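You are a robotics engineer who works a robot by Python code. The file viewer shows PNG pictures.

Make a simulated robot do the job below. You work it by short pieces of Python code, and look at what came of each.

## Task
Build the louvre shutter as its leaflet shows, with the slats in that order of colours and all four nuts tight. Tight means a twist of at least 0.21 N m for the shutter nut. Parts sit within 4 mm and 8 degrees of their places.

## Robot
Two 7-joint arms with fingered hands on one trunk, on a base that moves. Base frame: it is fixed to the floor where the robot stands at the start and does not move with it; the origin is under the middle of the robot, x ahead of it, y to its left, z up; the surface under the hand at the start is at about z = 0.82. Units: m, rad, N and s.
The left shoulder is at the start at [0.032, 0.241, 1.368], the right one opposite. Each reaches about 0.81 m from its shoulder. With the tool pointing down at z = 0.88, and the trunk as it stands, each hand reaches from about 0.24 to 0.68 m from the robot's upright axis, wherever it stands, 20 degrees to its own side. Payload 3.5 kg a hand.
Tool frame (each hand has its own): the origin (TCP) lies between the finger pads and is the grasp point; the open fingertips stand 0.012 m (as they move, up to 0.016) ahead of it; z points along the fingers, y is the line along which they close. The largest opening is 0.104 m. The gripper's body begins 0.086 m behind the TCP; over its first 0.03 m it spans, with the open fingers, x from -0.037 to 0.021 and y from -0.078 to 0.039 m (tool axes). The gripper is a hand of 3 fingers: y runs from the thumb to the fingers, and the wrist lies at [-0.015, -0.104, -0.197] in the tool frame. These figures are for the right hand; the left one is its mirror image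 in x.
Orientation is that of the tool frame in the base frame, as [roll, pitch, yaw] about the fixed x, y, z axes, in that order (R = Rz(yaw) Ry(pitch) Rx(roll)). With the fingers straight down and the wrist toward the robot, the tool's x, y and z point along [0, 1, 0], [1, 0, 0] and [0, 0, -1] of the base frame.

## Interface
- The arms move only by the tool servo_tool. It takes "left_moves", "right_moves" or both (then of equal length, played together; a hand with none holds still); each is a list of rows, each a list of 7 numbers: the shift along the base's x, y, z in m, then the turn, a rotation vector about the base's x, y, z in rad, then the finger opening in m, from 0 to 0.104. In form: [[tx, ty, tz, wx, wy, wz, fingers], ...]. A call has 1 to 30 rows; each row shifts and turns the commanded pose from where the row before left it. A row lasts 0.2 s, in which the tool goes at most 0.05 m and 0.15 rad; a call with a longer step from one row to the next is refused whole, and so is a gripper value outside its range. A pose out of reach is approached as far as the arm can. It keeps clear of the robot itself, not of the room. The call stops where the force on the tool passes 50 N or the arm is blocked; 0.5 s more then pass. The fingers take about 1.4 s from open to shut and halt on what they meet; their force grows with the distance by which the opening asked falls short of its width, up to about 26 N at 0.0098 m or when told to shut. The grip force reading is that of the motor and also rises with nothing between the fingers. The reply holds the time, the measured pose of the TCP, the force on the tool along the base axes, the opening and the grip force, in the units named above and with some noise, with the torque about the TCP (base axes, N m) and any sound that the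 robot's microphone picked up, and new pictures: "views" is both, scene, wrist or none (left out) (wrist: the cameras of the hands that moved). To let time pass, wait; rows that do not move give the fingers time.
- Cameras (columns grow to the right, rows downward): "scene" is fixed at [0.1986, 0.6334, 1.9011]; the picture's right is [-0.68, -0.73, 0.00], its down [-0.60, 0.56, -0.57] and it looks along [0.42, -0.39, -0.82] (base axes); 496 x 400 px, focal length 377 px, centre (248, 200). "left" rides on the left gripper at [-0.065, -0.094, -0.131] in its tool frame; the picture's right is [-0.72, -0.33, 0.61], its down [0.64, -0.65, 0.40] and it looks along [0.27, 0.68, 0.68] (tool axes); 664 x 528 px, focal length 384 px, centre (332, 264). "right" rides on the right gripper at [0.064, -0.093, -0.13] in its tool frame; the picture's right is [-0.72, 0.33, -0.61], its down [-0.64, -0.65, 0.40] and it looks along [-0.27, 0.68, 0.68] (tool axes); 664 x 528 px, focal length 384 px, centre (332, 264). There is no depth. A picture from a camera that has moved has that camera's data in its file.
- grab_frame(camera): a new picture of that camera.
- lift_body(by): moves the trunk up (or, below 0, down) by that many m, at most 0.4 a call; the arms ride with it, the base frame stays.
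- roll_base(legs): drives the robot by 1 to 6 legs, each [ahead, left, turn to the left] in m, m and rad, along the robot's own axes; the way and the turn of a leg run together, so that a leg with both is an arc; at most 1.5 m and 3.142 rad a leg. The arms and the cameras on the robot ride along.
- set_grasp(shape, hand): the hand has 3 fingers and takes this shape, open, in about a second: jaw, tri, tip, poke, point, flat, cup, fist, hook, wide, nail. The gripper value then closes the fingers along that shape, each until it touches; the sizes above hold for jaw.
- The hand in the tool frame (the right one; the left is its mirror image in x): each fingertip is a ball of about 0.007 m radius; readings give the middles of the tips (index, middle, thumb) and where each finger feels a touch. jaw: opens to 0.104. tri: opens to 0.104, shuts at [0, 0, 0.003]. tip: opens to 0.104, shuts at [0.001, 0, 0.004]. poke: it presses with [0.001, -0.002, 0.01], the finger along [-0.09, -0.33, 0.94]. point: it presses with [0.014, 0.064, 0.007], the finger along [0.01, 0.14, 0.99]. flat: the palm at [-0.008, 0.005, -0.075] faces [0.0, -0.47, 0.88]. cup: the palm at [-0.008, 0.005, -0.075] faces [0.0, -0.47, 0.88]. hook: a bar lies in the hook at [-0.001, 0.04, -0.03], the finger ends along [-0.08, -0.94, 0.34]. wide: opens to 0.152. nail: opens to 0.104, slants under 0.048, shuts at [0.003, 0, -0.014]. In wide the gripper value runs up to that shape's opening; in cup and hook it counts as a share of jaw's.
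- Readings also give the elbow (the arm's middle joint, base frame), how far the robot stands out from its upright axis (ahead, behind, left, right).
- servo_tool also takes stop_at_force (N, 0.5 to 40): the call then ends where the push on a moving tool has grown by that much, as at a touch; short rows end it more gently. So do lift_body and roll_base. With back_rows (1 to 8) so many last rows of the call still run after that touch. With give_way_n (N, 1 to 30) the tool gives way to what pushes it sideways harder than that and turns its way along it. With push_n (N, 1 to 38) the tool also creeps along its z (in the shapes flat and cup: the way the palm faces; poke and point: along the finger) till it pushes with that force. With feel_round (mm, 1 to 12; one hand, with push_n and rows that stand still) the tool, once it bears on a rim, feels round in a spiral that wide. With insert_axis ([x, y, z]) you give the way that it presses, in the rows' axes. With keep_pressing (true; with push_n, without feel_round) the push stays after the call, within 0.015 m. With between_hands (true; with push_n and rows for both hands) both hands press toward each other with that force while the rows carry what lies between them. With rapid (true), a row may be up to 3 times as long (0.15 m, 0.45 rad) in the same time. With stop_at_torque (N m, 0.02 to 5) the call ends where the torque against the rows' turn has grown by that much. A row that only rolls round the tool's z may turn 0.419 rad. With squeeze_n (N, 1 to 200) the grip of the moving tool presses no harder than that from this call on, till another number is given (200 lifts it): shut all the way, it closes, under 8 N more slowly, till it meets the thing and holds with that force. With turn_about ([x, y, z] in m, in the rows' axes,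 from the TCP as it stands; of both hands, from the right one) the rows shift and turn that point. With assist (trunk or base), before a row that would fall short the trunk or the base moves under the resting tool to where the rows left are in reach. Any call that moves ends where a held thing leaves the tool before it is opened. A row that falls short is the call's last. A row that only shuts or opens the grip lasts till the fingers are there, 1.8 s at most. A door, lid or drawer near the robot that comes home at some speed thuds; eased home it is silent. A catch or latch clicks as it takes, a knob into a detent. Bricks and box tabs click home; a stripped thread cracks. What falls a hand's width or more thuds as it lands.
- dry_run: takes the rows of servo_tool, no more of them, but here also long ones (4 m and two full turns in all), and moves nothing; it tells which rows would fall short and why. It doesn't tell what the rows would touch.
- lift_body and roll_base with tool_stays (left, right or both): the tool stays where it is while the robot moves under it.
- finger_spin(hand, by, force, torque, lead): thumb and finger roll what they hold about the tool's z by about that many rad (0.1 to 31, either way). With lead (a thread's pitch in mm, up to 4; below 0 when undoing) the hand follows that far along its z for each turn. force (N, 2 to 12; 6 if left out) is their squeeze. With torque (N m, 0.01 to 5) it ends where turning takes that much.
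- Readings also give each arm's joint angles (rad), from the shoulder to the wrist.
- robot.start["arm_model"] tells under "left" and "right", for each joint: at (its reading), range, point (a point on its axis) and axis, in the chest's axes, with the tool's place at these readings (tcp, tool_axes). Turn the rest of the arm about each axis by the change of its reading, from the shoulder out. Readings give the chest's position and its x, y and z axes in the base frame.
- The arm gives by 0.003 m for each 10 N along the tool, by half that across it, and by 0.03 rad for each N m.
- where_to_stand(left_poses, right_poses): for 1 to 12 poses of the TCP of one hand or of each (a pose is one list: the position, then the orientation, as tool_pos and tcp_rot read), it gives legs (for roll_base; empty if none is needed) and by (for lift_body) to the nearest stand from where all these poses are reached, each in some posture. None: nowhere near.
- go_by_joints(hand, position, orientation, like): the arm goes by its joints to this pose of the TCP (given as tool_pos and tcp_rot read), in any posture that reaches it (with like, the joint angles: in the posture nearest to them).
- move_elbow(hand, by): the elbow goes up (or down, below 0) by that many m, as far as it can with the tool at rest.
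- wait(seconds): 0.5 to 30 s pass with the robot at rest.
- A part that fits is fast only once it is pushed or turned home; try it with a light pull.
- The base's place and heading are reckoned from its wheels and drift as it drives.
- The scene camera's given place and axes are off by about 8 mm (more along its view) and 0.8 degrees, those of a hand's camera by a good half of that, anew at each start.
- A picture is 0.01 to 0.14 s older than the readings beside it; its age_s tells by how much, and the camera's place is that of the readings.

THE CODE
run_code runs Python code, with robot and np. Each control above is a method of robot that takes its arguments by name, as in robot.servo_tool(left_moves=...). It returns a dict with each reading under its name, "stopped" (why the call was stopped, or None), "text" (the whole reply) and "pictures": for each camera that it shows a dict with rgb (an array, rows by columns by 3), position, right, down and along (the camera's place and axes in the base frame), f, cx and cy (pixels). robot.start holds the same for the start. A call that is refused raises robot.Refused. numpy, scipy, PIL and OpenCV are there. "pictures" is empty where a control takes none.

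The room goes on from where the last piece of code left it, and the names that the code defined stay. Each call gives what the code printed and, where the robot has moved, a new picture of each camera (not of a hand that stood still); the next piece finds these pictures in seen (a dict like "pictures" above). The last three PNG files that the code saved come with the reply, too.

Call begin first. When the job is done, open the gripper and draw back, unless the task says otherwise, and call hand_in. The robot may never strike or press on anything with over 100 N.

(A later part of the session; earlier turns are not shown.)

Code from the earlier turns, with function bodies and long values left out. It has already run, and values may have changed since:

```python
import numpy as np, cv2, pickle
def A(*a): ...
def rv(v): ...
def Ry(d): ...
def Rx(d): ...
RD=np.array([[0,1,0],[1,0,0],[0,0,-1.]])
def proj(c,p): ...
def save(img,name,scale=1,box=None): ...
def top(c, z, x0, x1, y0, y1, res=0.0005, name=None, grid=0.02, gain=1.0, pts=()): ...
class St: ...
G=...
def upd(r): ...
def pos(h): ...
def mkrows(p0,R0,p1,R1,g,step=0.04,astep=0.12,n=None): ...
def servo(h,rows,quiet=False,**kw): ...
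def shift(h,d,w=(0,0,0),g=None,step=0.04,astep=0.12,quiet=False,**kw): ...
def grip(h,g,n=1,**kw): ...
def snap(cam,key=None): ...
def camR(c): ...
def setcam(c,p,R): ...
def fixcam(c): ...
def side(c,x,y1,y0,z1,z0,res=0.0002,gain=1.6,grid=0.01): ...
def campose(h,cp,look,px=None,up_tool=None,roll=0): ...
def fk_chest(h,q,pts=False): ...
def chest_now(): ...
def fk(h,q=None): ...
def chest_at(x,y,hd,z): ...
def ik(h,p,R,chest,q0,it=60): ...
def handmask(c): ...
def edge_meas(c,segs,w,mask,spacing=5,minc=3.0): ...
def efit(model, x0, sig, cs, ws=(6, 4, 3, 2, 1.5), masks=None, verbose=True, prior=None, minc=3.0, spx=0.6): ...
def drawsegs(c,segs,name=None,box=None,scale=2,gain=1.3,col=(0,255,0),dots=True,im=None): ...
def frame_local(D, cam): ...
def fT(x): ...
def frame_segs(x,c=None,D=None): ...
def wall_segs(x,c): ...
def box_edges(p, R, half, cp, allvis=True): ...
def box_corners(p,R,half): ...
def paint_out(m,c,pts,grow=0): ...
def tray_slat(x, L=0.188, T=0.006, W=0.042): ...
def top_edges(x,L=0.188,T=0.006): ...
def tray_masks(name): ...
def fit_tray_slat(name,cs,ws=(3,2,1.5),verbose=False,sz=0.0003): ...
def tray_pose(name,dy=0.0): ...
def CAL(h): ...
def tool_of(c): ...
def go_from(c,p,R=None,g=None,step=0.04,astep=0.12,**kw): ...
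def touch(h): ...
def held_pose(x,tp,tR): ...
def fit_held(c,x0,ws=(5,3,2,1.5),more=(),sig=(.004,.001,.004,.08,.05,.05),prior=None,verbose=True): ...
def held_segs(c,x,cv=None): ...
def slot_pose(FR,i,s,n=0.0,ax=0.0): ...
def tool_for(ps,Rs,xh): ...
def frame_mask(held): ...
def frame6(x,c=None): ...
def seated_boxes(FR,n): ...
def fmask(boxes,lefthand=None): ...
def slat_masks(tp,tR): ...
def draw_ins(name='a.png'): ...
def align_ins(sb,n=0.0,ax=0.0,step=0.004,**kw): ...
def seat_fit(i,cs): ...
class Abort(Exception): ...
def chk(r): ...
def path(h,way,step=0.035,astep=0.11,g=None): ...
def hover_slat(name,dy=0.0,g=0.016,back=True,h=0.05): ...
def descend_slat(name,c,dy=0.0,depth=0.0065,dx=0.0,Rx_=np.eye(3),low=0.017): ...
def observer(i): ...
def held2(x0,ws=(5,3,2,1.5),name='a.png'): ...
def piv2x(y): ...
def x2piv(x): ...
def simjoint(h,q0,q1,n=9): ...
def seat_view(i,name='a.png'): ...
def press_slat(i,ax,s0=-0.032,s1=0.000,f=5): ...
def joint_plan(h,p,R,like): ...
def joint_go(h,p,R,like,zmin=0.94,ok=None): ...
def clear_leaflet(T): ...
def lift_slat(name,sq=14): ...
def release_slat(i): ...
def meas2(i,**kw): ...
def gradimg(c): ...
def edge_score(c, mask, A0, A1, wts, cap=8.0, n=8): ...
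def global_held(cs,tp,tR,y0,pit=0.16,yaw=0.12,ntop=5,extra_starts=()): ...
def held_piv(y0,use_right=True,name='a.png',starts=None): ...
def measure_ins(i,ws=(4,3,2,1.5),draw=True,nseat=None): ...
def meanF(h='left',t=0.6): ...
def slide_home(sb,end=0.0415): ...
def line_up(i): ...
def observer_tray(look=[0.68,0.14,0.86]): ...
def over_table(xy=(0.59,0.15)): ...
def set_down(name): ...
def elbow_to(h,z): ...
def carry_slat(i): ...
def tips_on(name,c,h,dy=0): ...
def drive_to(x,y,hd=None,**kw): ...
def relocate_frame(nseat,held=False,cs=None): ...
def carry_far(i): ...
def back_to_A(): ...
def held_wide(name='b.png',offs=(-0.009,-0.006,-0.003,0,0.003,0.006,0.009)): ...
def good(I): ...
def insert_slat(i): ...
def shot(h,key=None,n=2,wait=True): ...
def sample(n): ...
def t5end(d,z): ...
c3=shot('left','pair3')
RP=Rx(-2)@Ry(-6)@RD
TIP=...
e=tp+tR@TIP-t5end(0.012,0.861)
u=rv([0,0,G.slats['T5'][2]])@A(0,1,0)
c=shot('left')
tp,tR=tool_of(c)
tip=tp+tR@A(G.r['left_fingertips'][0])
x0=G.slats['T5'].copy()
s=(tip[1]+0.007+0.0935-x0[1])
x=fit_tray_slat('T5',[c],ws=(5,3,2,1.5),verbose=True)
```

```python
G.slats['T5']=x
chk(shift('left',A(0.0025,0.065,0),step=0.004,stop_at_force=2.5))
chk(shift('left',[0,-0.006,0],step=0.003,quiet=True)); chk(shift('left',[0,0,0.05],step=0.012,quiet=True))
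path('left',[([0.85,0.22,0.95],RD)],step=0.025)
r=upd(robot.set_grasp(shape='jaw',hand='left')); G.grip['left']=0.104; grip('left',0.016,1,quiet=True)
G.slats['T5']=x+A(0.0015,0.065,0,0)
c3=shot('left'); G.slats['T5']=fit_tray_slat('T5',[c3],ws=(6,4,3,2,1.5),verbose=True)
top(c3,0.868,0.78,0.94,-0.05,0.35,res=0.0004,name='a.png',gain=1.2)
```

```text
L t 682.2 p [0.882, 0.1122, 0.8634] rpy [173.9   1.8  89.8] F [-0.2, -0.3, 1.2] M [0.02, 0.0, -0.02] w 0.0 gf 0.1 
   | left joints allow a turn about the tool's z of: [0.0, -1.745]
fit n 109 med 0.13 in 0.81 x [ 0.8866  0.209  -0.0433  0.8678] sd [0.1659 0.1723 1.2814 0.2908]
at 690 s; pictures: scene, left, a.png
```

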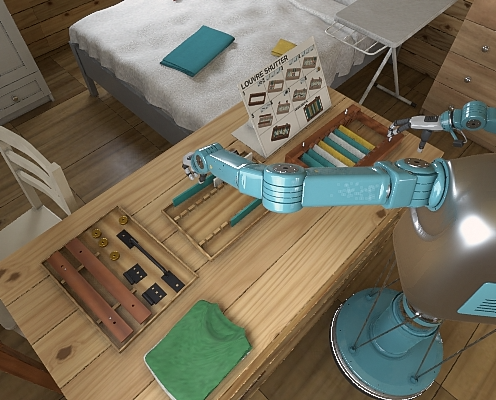

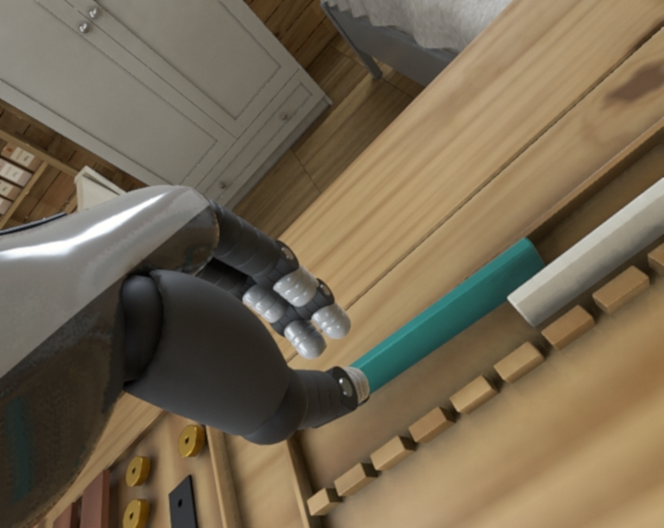

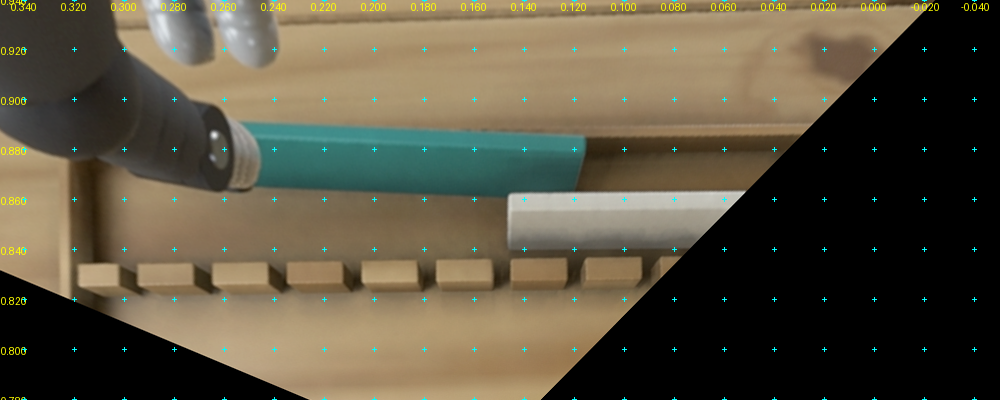

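```python
c=hover_slat('W3',back=False)
c=descend_slat('W3',c)
lift_slat('W3',sq=200)
carry_far(8)
```

```text
W3 [0.8626 0.0528 0.0088 0.8683] moved [ 1.6 -0.2 -0.9  0. ] q 0.99 [1.093, 1.707, -1.456, 1.485, 1.079, -0.658, 1.038] [0.5354, 0.1936, 1.2343]
 low hover err [ -0.6  -1.3 -15.3]
 low hover err [  0.2  -0.4 -16.2]
 astride [0.2 0.8 6.2] slat moved [-0.4  0.6  9.7 -0.2]
 grip 0.0012 25.5 ['left_touch: [[-0.006, 0.0046, 0.0036], [0.0099, 0.0027, 0.0028], [-0.0002, -0.0039, 0.0027]]']
 piv [ 0.0011  0.0008  0.0102  0.0909 -0.0405 -0.0168] q 0.98 score 186 bottom ends [ 0.8663 -0.0417  0.9136] [0.8596 0.1451 0.9067]
 elbow [0.3938, 0.2795, 1.2274] [1.658, 2.257, -1.703, 2.161, 0.979, -1.009, 0.958]
 joints [1.574, 1.127, -1.463, 1.777, 1.478, -1.463, 0.017] elbow [0.6108, 0.0402, 1.2116]
base [0.093, -0.2866, -0.86] chest [0.1207, -0.3206, 1.2257] lean 6.4 travel [-0.32, 0.434] out [0.544, 0.24, 0.567, 0.4]
fit n 258 med 0.28 in 0.81 x [ 0.6464 -0.3306 -0.0008  0.8666] sd [0.0952 0.1212 0.7109 0.0737]
 frame shift [-0.2  0.2 -1.   0.3]
 piv [ 0.0009 -0.0001  0.01    0.0503 -0.0478  0.0121] q 0.96 score 251 bottom ends [ 0.5533 -0.4528  0.8856] [ 0.7401 -0.4548  0.878 ]
at 713 s; pictures: scene, right, left, a.png, b.png
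```

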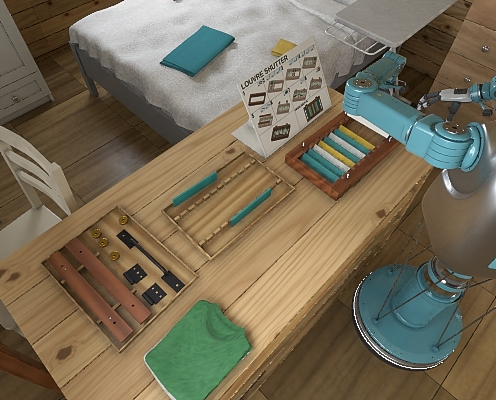

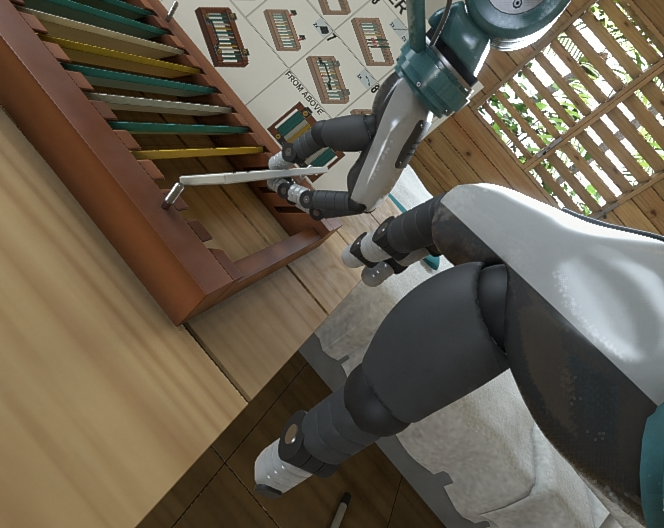

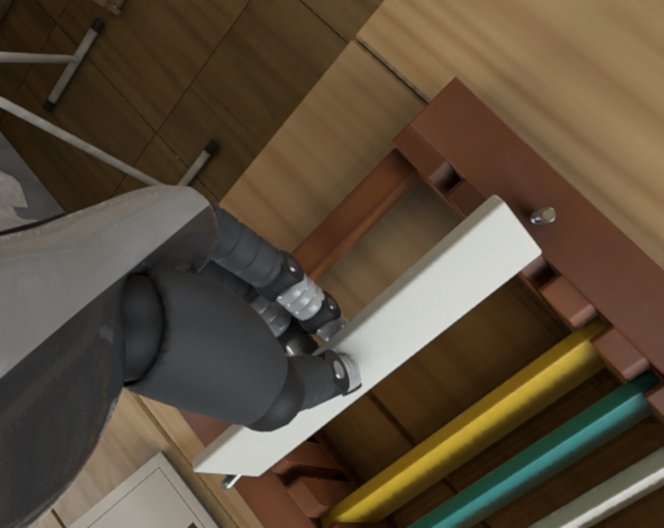

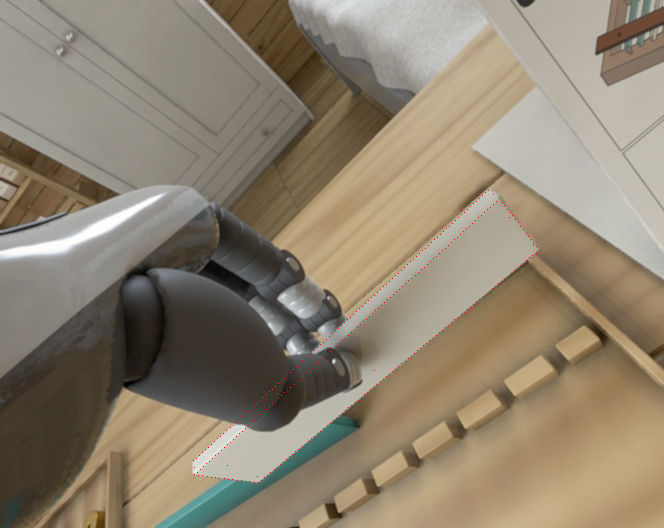

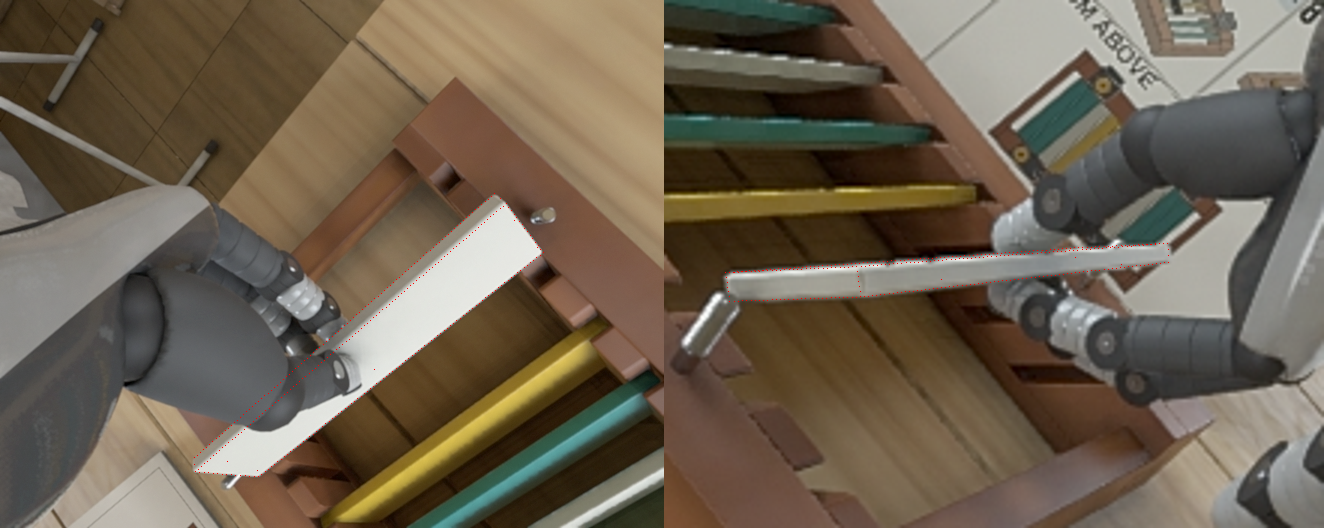

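```python
line_up(8)
insert_slat(8)
release_slat(8)
```

```text
near [ -0.2  -3.4 -20.6] far [ -0.4   2.3 -17.8] tilt -0.4 | hand [ 0.052 -0.039  0.009] q [0.86 0.93 0.93] 254 fr [ 0.6469 -0.3314  0.0002  0.8663]
 near [ -0.2   4.9 -10.3] far [ -0.5  -4.4 -13.9] tilt 0.0 | hand [ 0.053 -0.017 -0.04 ] q [0.81 0.93 0.8 ] 217 fr [ 0.6462 -0.3308  0.0008  0.866 ]
 near [  1.2  -3.1 -10.6] far [ 1.2 -0.5 -9.1] tilt -0.7 | hand [ 0.041 -0.029 -0.024] q [0.79 0.94 0.89] 212 fr [ 0.646  -0.3308 -0.0005  0.8669]
 near [ 0.9 -1.3 -7.9] far [ 0.9  2.3 -7. ] tilt 0.1 | hand [ 0.045 -0.033 -0.013] q [0.78 0.93 0.82] 230 fr [ 0.6465 -0.3313 -0.      0.8661]
 near [-0.1  0.5 -7.7] far [-0.1 -0.8 -8.6] tilt 0.4 | hand [ 0.052 -0.03  -0.015] q [0.81 0.94 0.82] 225 fr [ 0.6463 -0.3311  0.0008  0.8663]
 near [ -0.3   0.1 -10.3] far [-0.3  0.6 -9. ] tilt -0.6 | hand [ 0.041 -0.038 -0.01 ] q [0.78 0.93 0.85] 231 fr [ 0.6463 -0.3311  0.0022  0.8664]
 near [ 4.4 -0.9 22.4] far [ 3.  -5.4 -0.2] tilt 2.1 | hand [ 0.087  0.089 -0.033] q [0.74 0.9  0.74] 220 fr [ 0.6459 -0.3318 -0.0002  0.8662]
Traceback (most recent call last):
  File "code118", line 2, in <module>
    insert_slat(8)
    ~~~~~~~~~~~^^^
Abort: an end is not in
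at 723 s; pictures: scene, left, a.png
```

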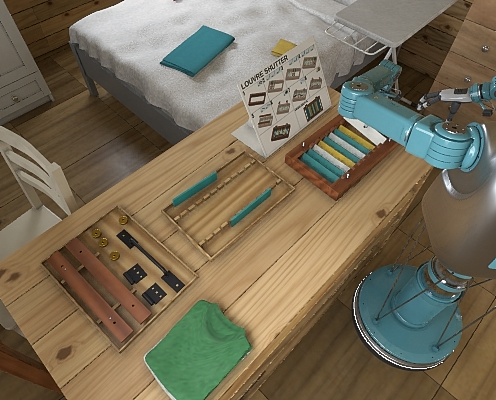

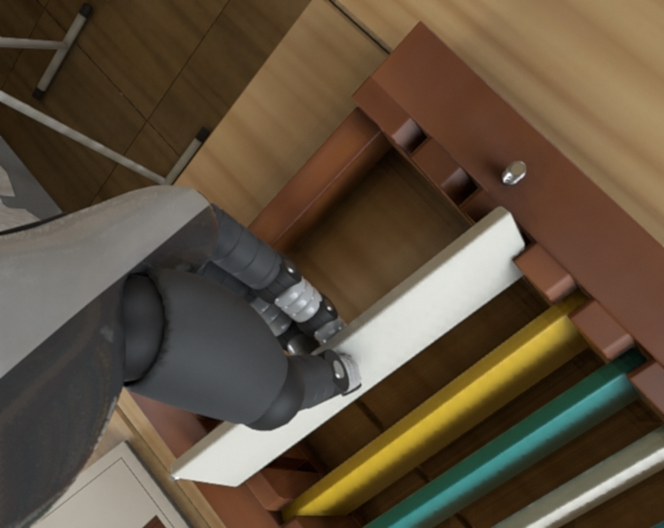

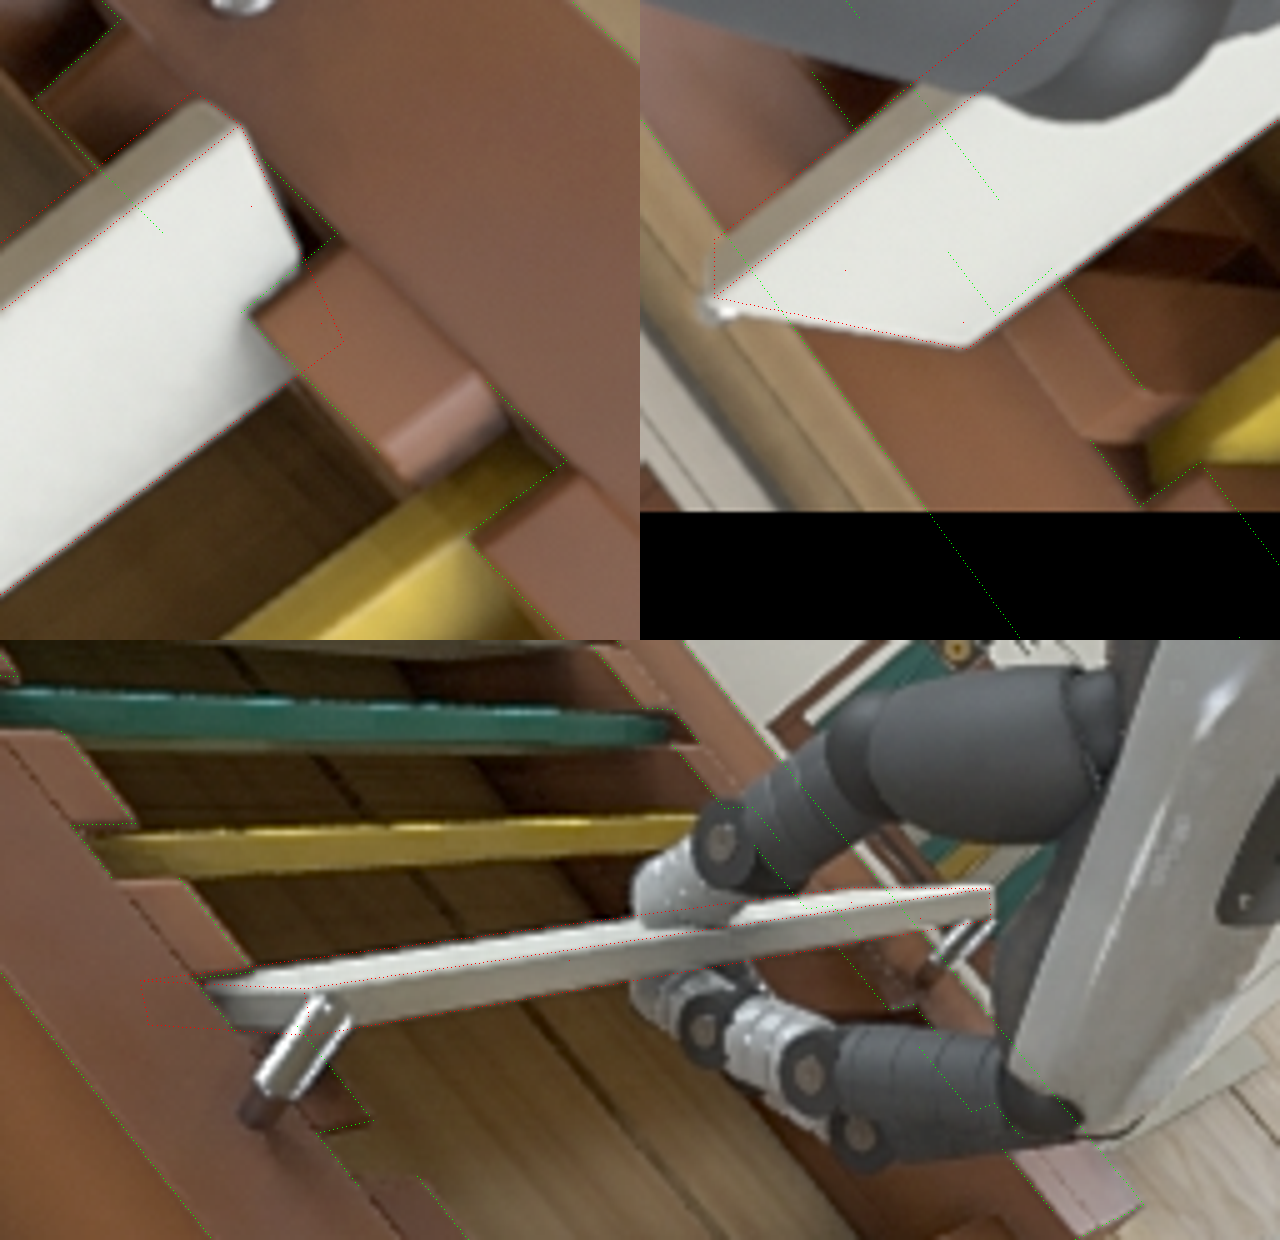

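```python
chk(shift('left',G.ins['Rsl']@A(0,0,-0.021),step=0.003,quiet=True))
AX0=-0.0008; N0=0.0
def good(I): return -0.0013<I['near'][1]-I['far'][1]<0.0008 and abs(I['bot'][1]-N0)<0.0011 and abs(I['bot'][0]-AX0)<0.0009 and abs(I['near'][2]-I['far'][2])<0.003 and abs(I['e'][0])<0.045 and I['q'][2]>0.72 and min(I['q'])>0.6
line_up(8)
insert_slat(8)
release_slat(8)
```

```text
near [ 1.4 -2.5 -7.3] far [ 1.4 -0.2 -9.4] tilt -0.3 | hand [ 0.049 -0.016 -0.002] q [0.77 0.93 0.84] 227 fr [ 0.6465 -0.3314  0.0001  0.8663]
 near [ -1.    1.1 -10.4] far [ -1.   -0.6 -12.7] tilt 0.6 | hand [ 0.057 -0.006 -0.012] q [0.85 0.92 0.82] 237 fr [ 0.6468 -0.3317 -0.0007  0.8661]
 near [-1.2 -0.4 -8.3] far [-1.2 -0.5 -8.1] tilt -0.3 | hand [ 0.054 -0.009 -0.01 ] q [0.75 0.91 0.8 ] 221 fr [ 0.6466 -0.3312  0.0001  0.866 ]
 near [-1.4 -0.3 11.3] far [-1.4 -1.  10.7] tilt 0.1 | hand [ 0.062 -0.005 -0.013] q [0.74 0.9  0.81] 225 fr [ 0.6462 -0.3317  0.0006  0.8661]
  F slot axes [ 0.3  0.2 -0.2]
  F slot axes [ 0.2 -0.2  0.1]
  F slot axes [ 2.2 -0.9 -1.3]
L t 736.0 p [0.6465, -0.4373, 0.8608] rpy [-143.3   -0.1   -0.7] F [-1.9, -0.1, 0.3] M [0.0, 0.01, 0.02] w 0.0004 gf 26.0
at 740 s; pictures: scene, left, a.png, b.png
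```

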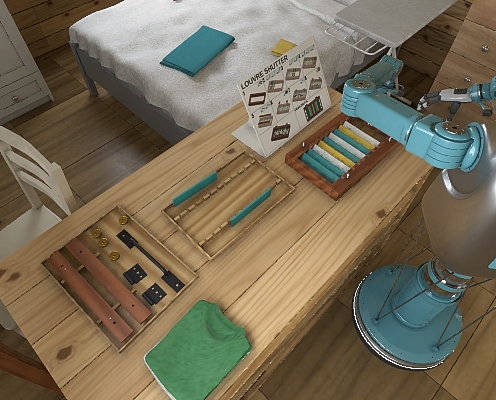

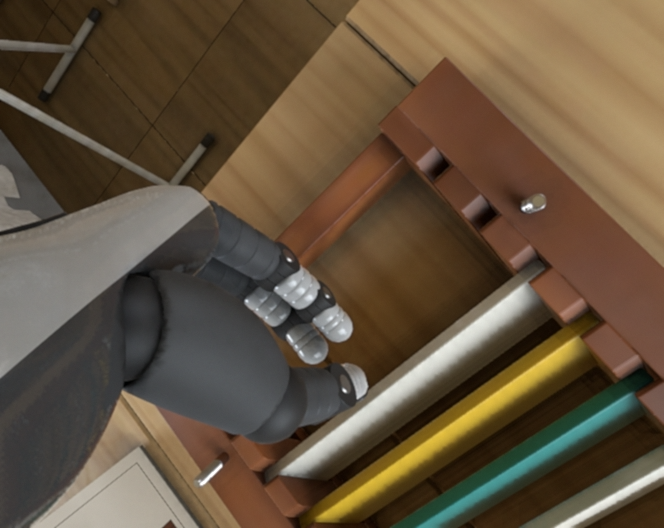

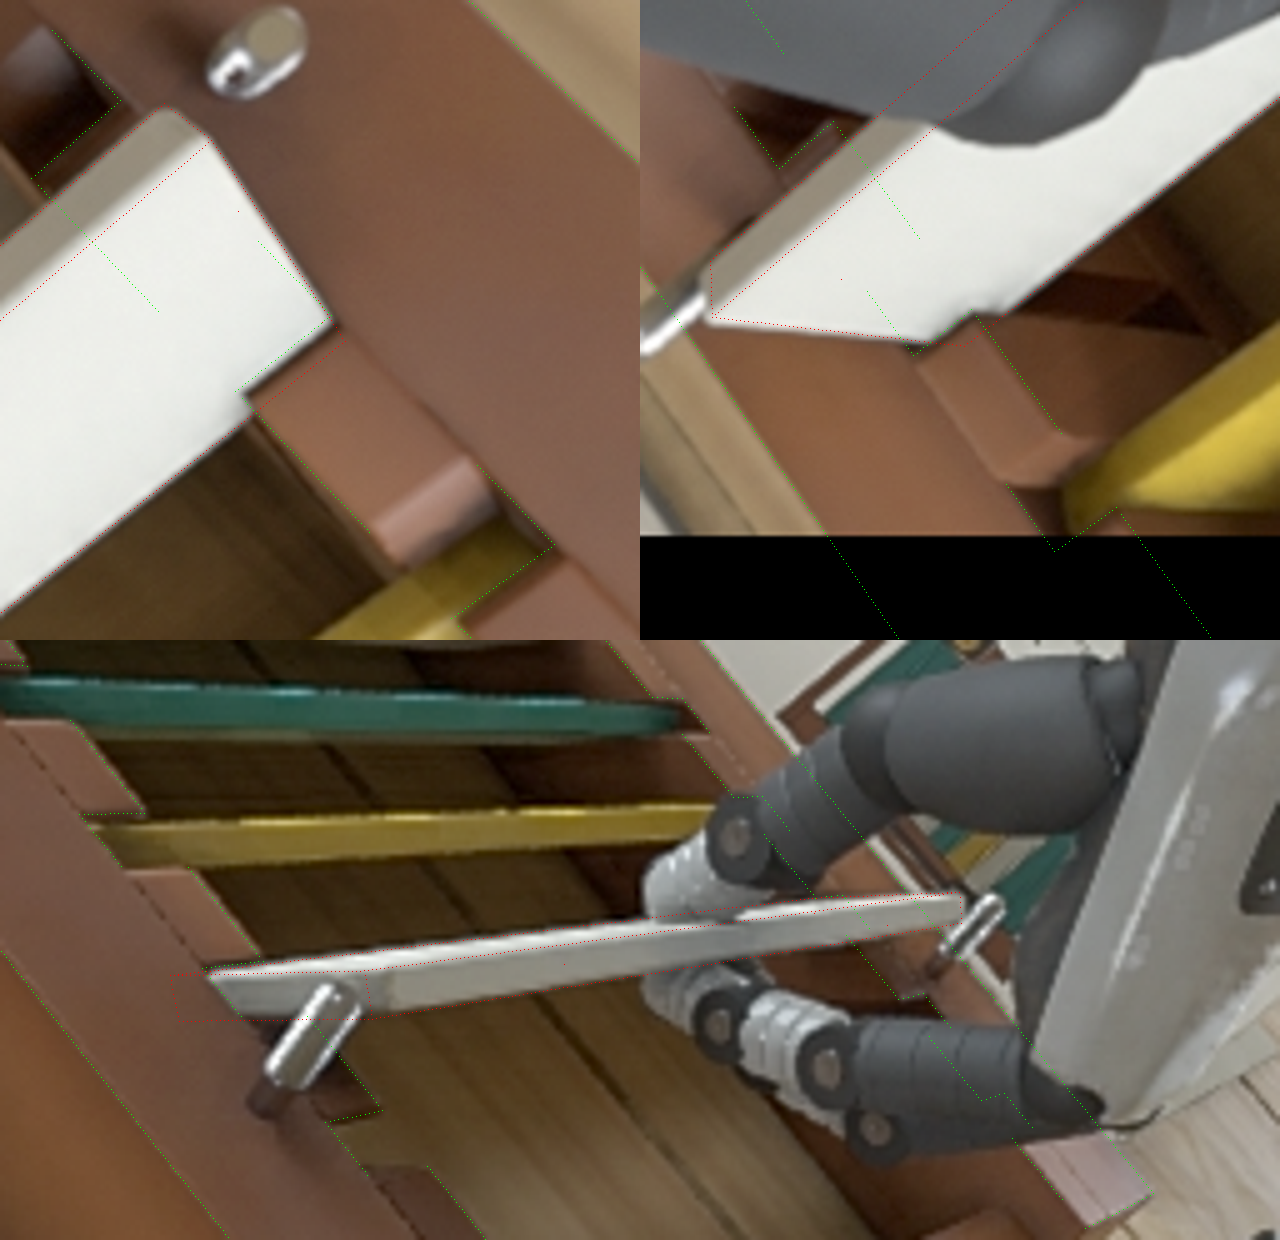

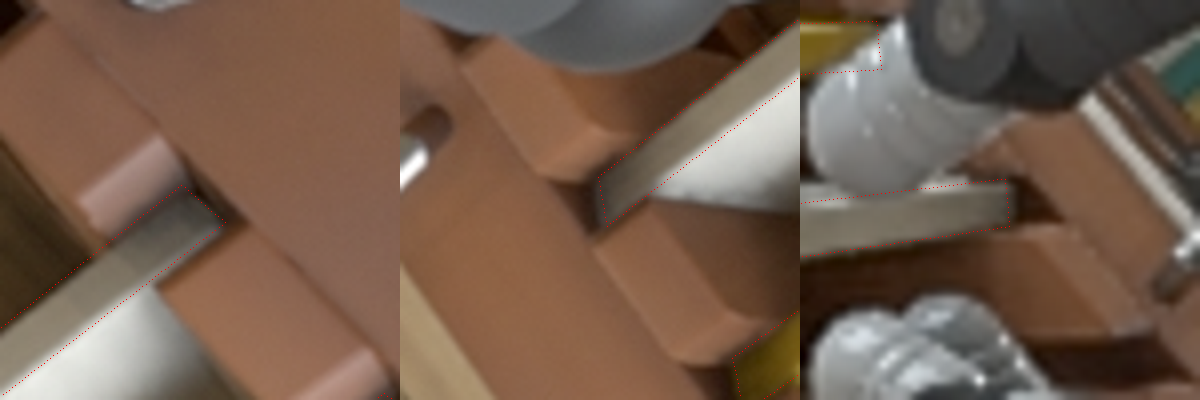

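```python
back_to_A()
c=hover_slat('T5')
c=descend_slat('T5',c)
lift_slat('T5',sq=200)
carry_far(9)
```

```text
base [0.0917, -0.1307, -0.861] chest [0.1159, -0.1582, 1.226] lean 6.4 travel [-0.32, 0.434] out [0.536, 0.24, 0.555, 0.376]
T5 [ 0.8893  0.2096 -0.0448  0.8674] moved [ 2.7  0.6 -1.5 -0.4] q 0.88 [1.689, 1.754, -2.047, 0.946, 1.913, -0.55, -0.082] [0.519, 0.2014, 1.2089]
 low hover err [  0.5  -0.6 -17.4]
 astride [0.3 1.3 4.3] slat moved [ 0.4 -0.2  0.6 -0.3]
 grip 0.0022 26.0 ['left_touch: [[-0.0074, 0.0022, 0.0034], [0.0107, 0.0028, 0.0027], [0.0001, -0.0052, 0.003]]']
 piv [-0.0008  0.0004  0.0115  0.0746 -0.0082  0.031 ] q 0.93 score 175 bottom ends [0.8787 0.1137 0.9076] [0.8929 0.3002 0.9061]
 elbow [0.3932, 0.2736, 1.2212] [1.677, 2.255, -1.698, 2.131, 1.002, -1.007, 0.922]
 joints [1.602, 1.143, -1.48, 1.789, 1.497, -1.468, 0.012] elbow [0.6101, 0.0398, 1.2096]
base [0.0952, -0.2945, -0.855] chest [0.1255, -0.3212, 1.2219] lean 6.6 travel [-0.315, 0.439] out [0.56, 0.24, 0.57, 0.41]
fit n 230 med 0.23 in 0.9 x [ 0.6452 -0.3309 -0.002   0.8665] sd [0.1206 0.1212 0.8565 0.0726]
 frame shift [-1.2 -0.3 -1.2  0.2]
 piv [ 0.     -0.0003  0.0112  0.0612 -0.0008  0.0326] q 0.88 score 236 bottom ends [ 0.5522 -0.4855  0.8844] [ 0.7391 -0.4884  0.8839]
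at 770 s; pictures: scene, right, left, a.png, b.png
```

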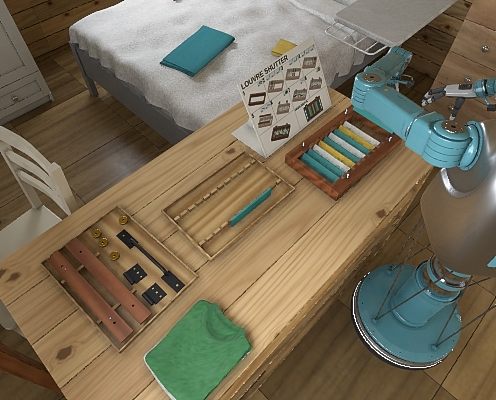

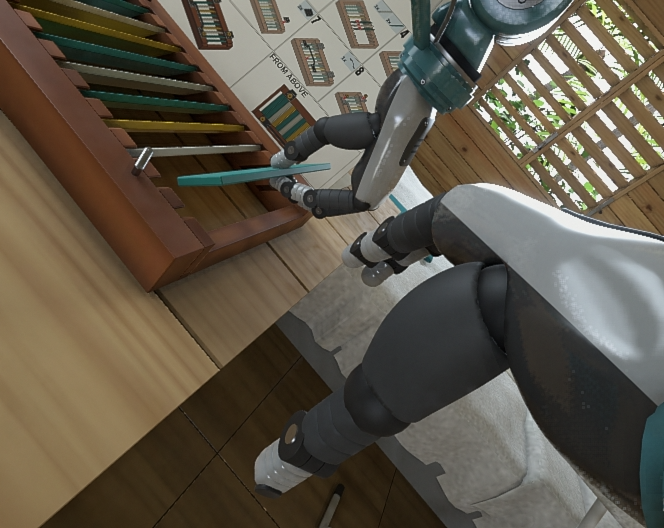

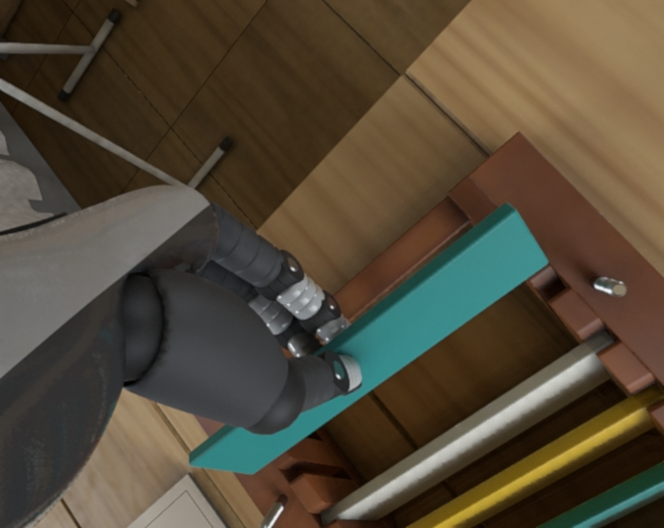

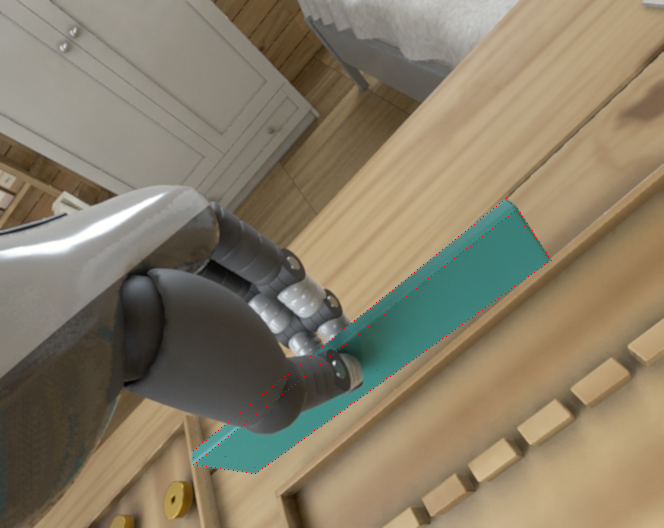

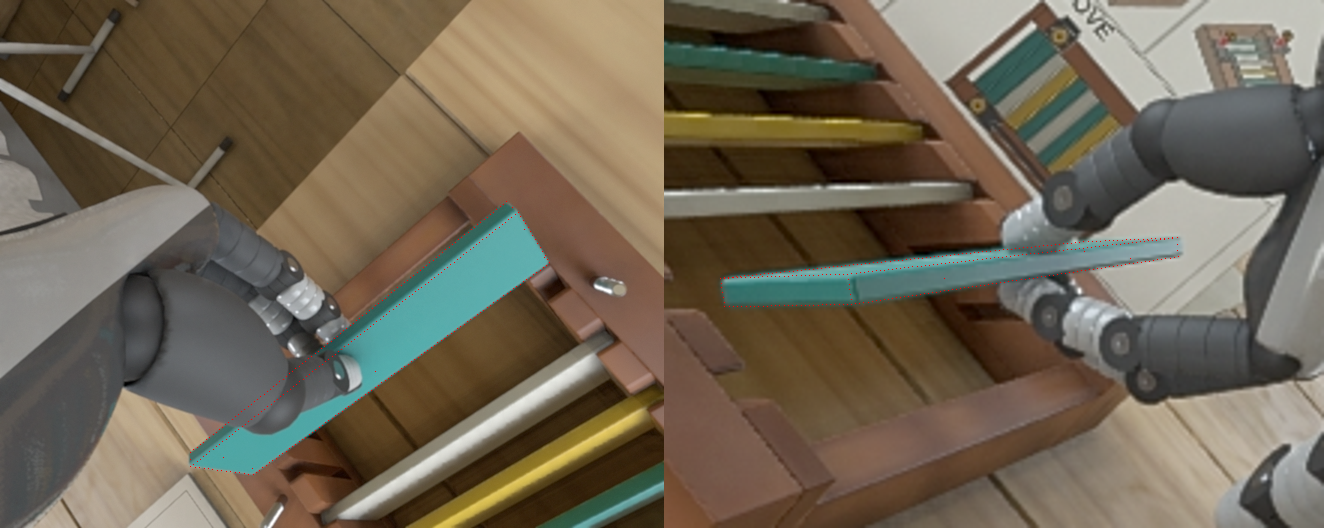

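```python
def insert_slat(i,end=0.0415):
    I=G.ins; d=A(AX0,N0,0.011)-I['bot']; Z=np.zeros(3); E=np.eye(3)
    rows=mkrows(Z,E,I['Rsl']@A(d[0],d[1],0.001),E,0.0,n=2)+mkrows(Z,E,I['Rsl']@A(0,0,d[2]-0.001),E,0.0,0.002)
    servo('left',rows,stop_at_force=3.5,quiet=True); I=measure_ins(i)
    if min(I['near'][2],I['far'][2])<0.007: raise Abort('an end is not in')
    slide_home(I['bot'][2],end)
line_up(9)
insert_slat(9,0.034)
cr=shot('right'); u,v=proj(cr,pos('left')); save(cr,'b.png',5,(u-110,v-70,u+110,v+90))
```

```text
near [  0.4  -1.2 -21.6] far [  0.4   0.3 -24.4] tilt 0.4 | hand [0.068 0.006 0.028] q [0.91 0.92 0.81] 237 fr [ 0.6453 -0.331  -0.0004  0.8654]
 near [  1.2  -0.4 -11.6] far [  1.2   0.2 -11.6] tilt -0.2 | hand [0.064 0.005 0.029] q [0.83 0.92 0.86] 224 fr [ 0.6448 -0.3305 -0.0008  0.8663]
 near [-0.5  0.2 -8.6] far [-0.5 -1.  -7.9] tilt -0.2 | hand [0.063 0.007 0.026] q [0.81 0.94 0.84] 228 fr [ 0.6456 -0.3305 -0.0008  0.8662]
 near [-1.6 -0.3 -6.8] far [-1.6 -0.  -7.7] tilt 0.5 | hand [0.063 0.009 0.026] q [0.83 0.93 0.85] 225 fr [ 0.6454 -0.3306 -0.0006  0.8666]
 near [-1.3 -0.8 11.8] far [-1.3 -1.5 10.6] tilt 0.0 | hand [0.055 0.01  0.022] q [0.81 0.94 0.83] 229 fr [ 0.6448 -0.3308  0.0009  0.866 ]
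  F slot axes [ 0.8  0.6 -0.2]
  F slot axes [ 0.3 -0.4 -0. ]
  F slot axes [ 3.3 -0.3 -0.9]
L t 781.9 p [0.6453, -0.4739, 0.867] rpy [-143.1   -0.7    1.2] F [-0.5, 0.4, -0.5] M [0.0, 0.0, 0.0] w 0.0019 gf 26.2
at 782 s; pictures: scene, left, a.png, b.png
```

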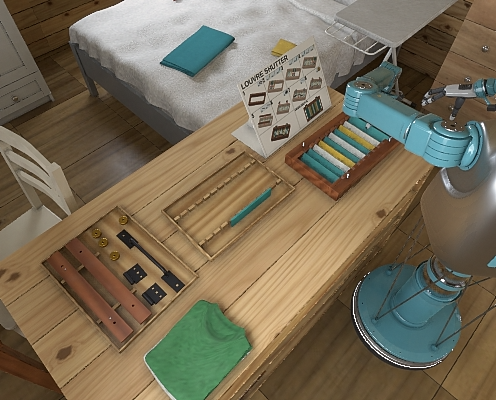

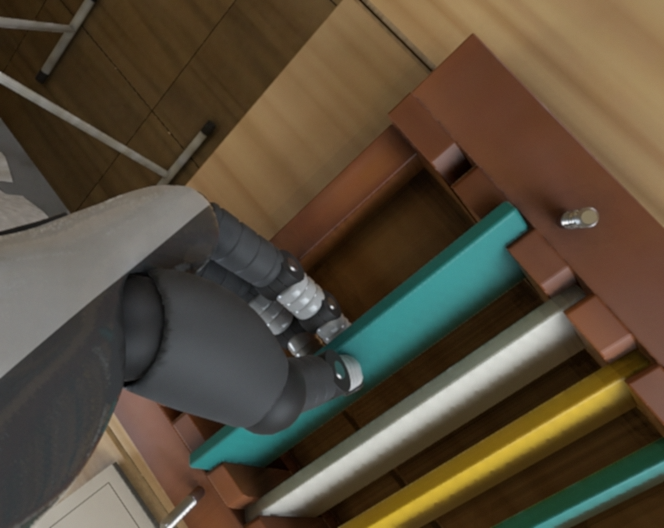

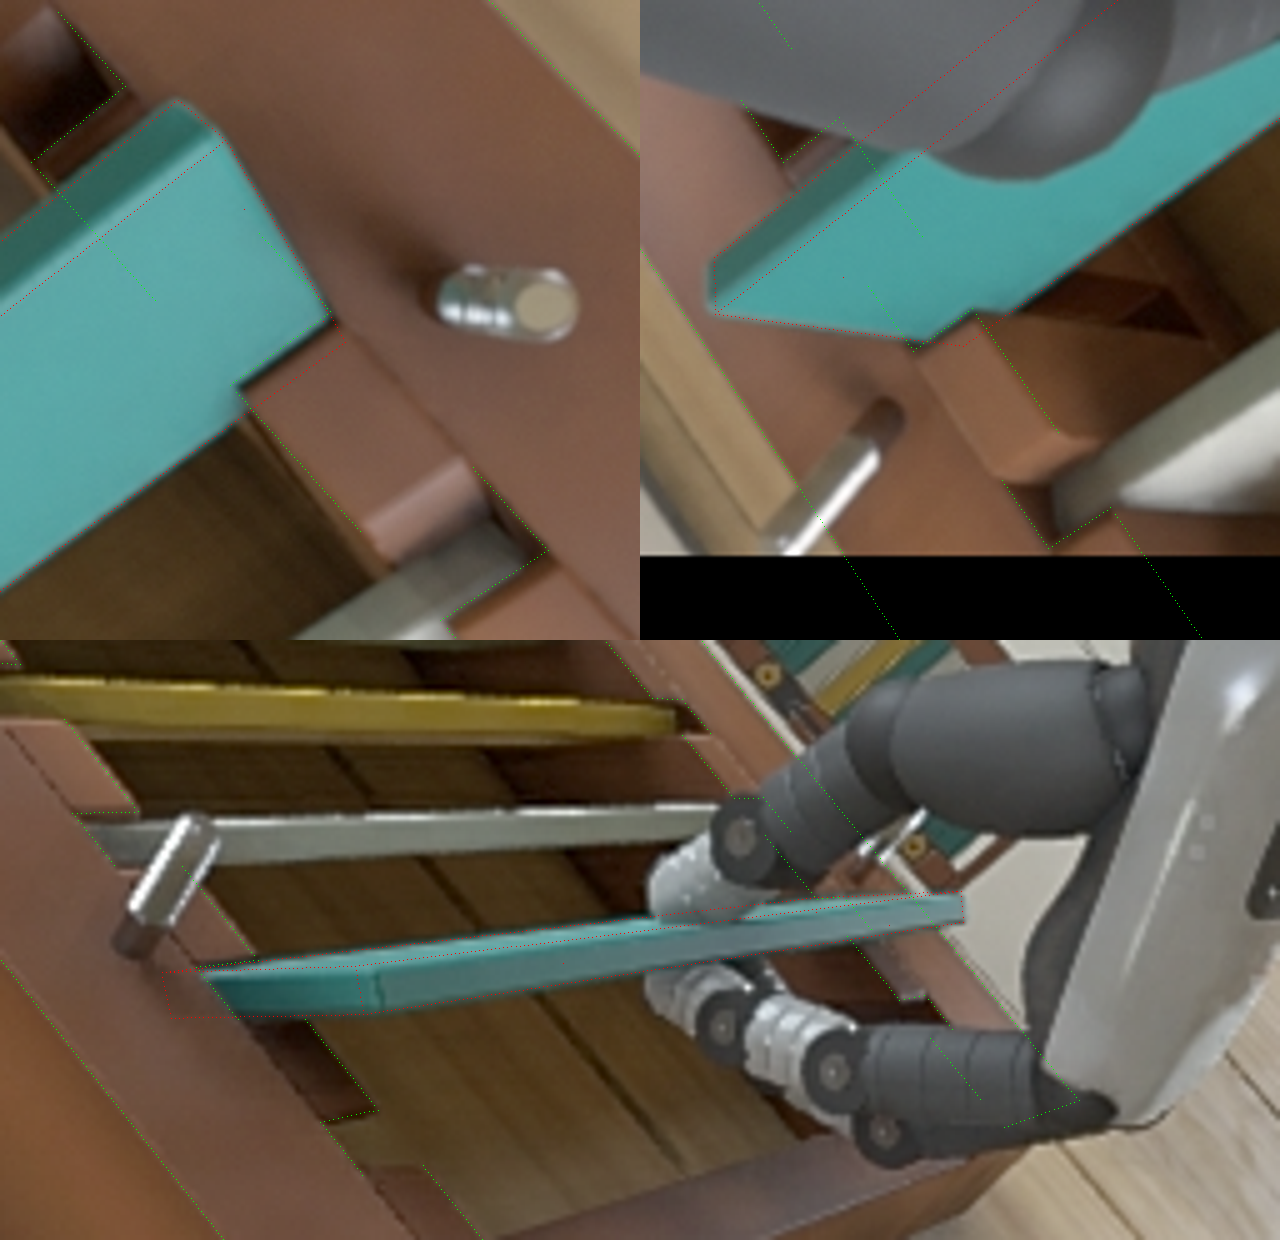

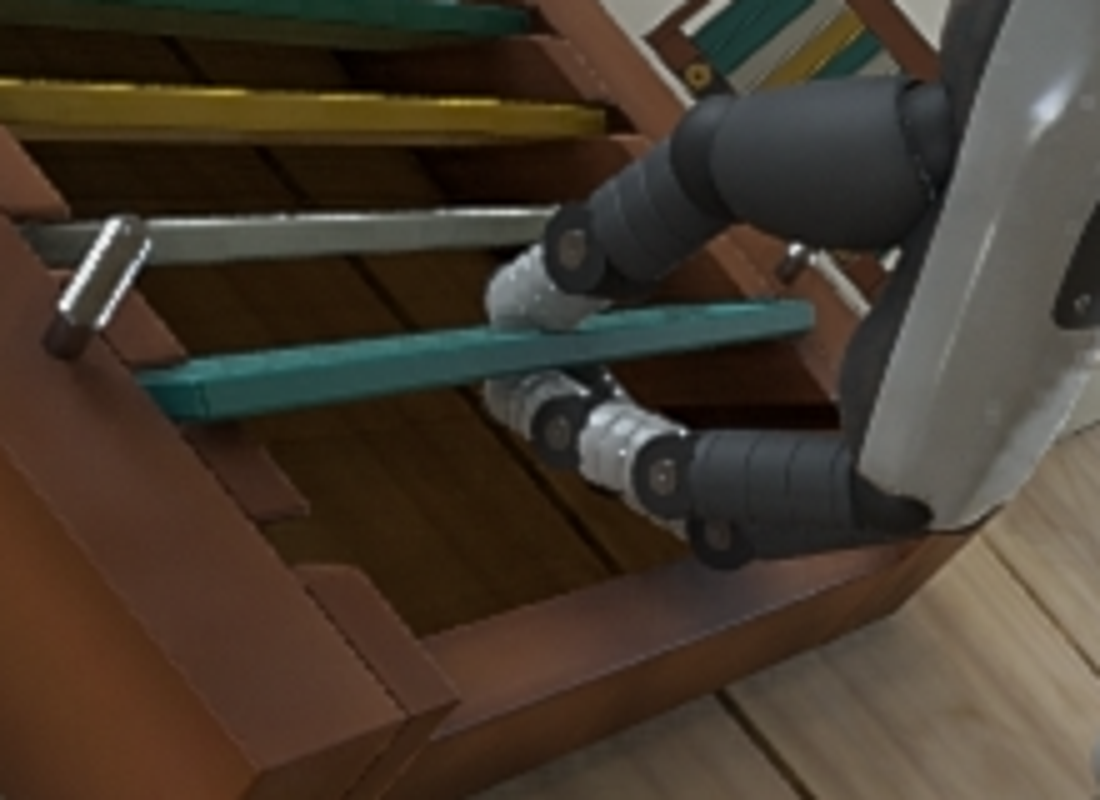

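```python
release_slat(9)
```

```text
at 786 s; pictures: scene, left, b.png
```

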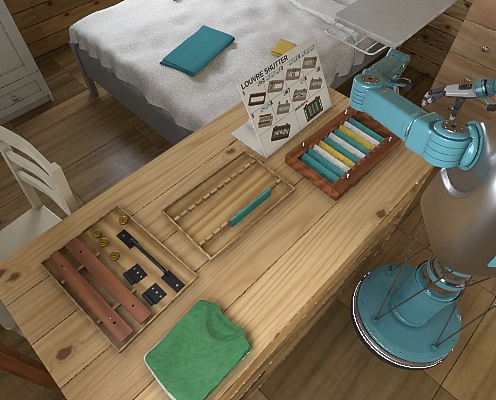

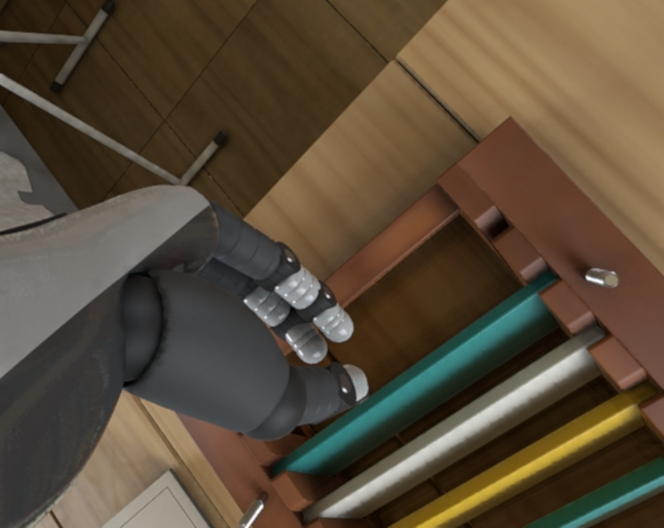

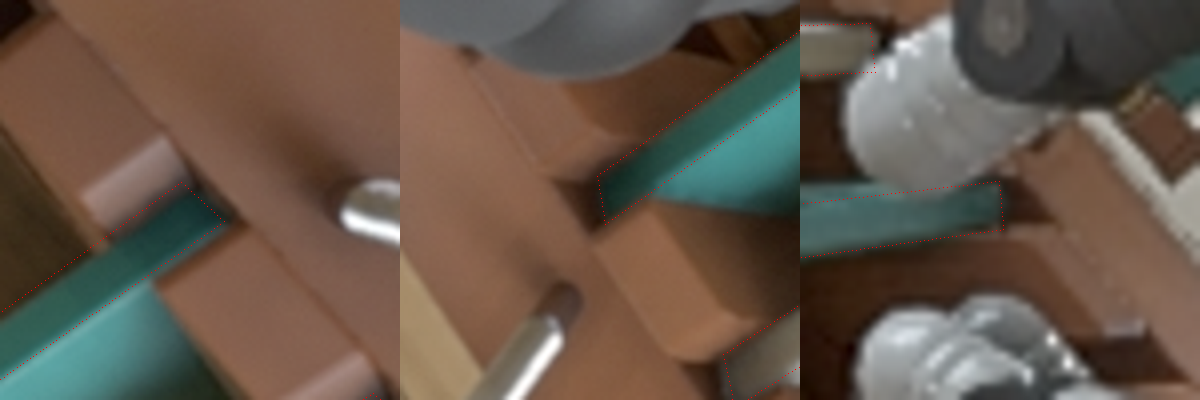

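```python
back_to_A()
c=hover_slat('T1')
c=descend_slat('T1',c,depth=0.006)
lift_slat('T1',sq=200)
STB=(0.095,-0.315)
carry_far(10)
```

```text
base [0.0908, -0.1261, -0.861] chest [0.1183, -0.1562, 1.2301] lean 6.2 travel [-0.324, 0.43] out [0.554, 0.24, 0.553, 0.393]
T1 [0.6969 0.12   0.0117 0.8672] moved [-2.6 -0.3 -0.5  0. ] q 0.88 [1.707, 2.304, -1.981, 2.114, 0.777, -0.82, 1.023] [0.376, 0.2814, 1.2104]
 low hover err [  0.5   1.1 -18.1]
 astride [-0.5 -0.3  7.1] slat moved [-1.4  0.4  1.  -0. ]
 grip 0.0004 25.9 ['left_touch: [[-0.0053, 0.0038, 0.0046], [0.0119, 0.0029, 0.004], [-0.0008, -0.0033, 0.0021]]']
 piv [ 0.0005  0.0017  0.0089  0.0657  0.0121 -0.0049] q 0.91 score 159 bottom ends [0.697  0.0275 0.9071] [0.6939 0.2144 0.9095]
 joints [1.543, 1.122, -1.44, 1.785, 1.466, -1.463, 0.017] elbow [0.6122, 0.0415, 1.21]
base [0.1007, -0.3123, -0.856] chest [0.127, -0.3426, 1.2295] lean 6.3 travel [-0.324, 0.43] out [0.564, 0.24, 0.567, 0.416]
fit n 186 med 0.21 in 0.85 x [ 0.645  -0.3311  0.0009  0.866 ] sd [0.207  0.1698 1.3174 0.0892]
 frame shift [-0.2 -0.2  3.  -0.3]
 piv [0.002  0.0008 0.0084 0.053  0.0182 0.0039] q 0.87 score 235 bottom ends [ 0.5526 -0.5154  0.883 ] [ 0.7396 -0.5181  0.8825]
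at 814 s; pictures: scene, right, left, a.png, b.png
```

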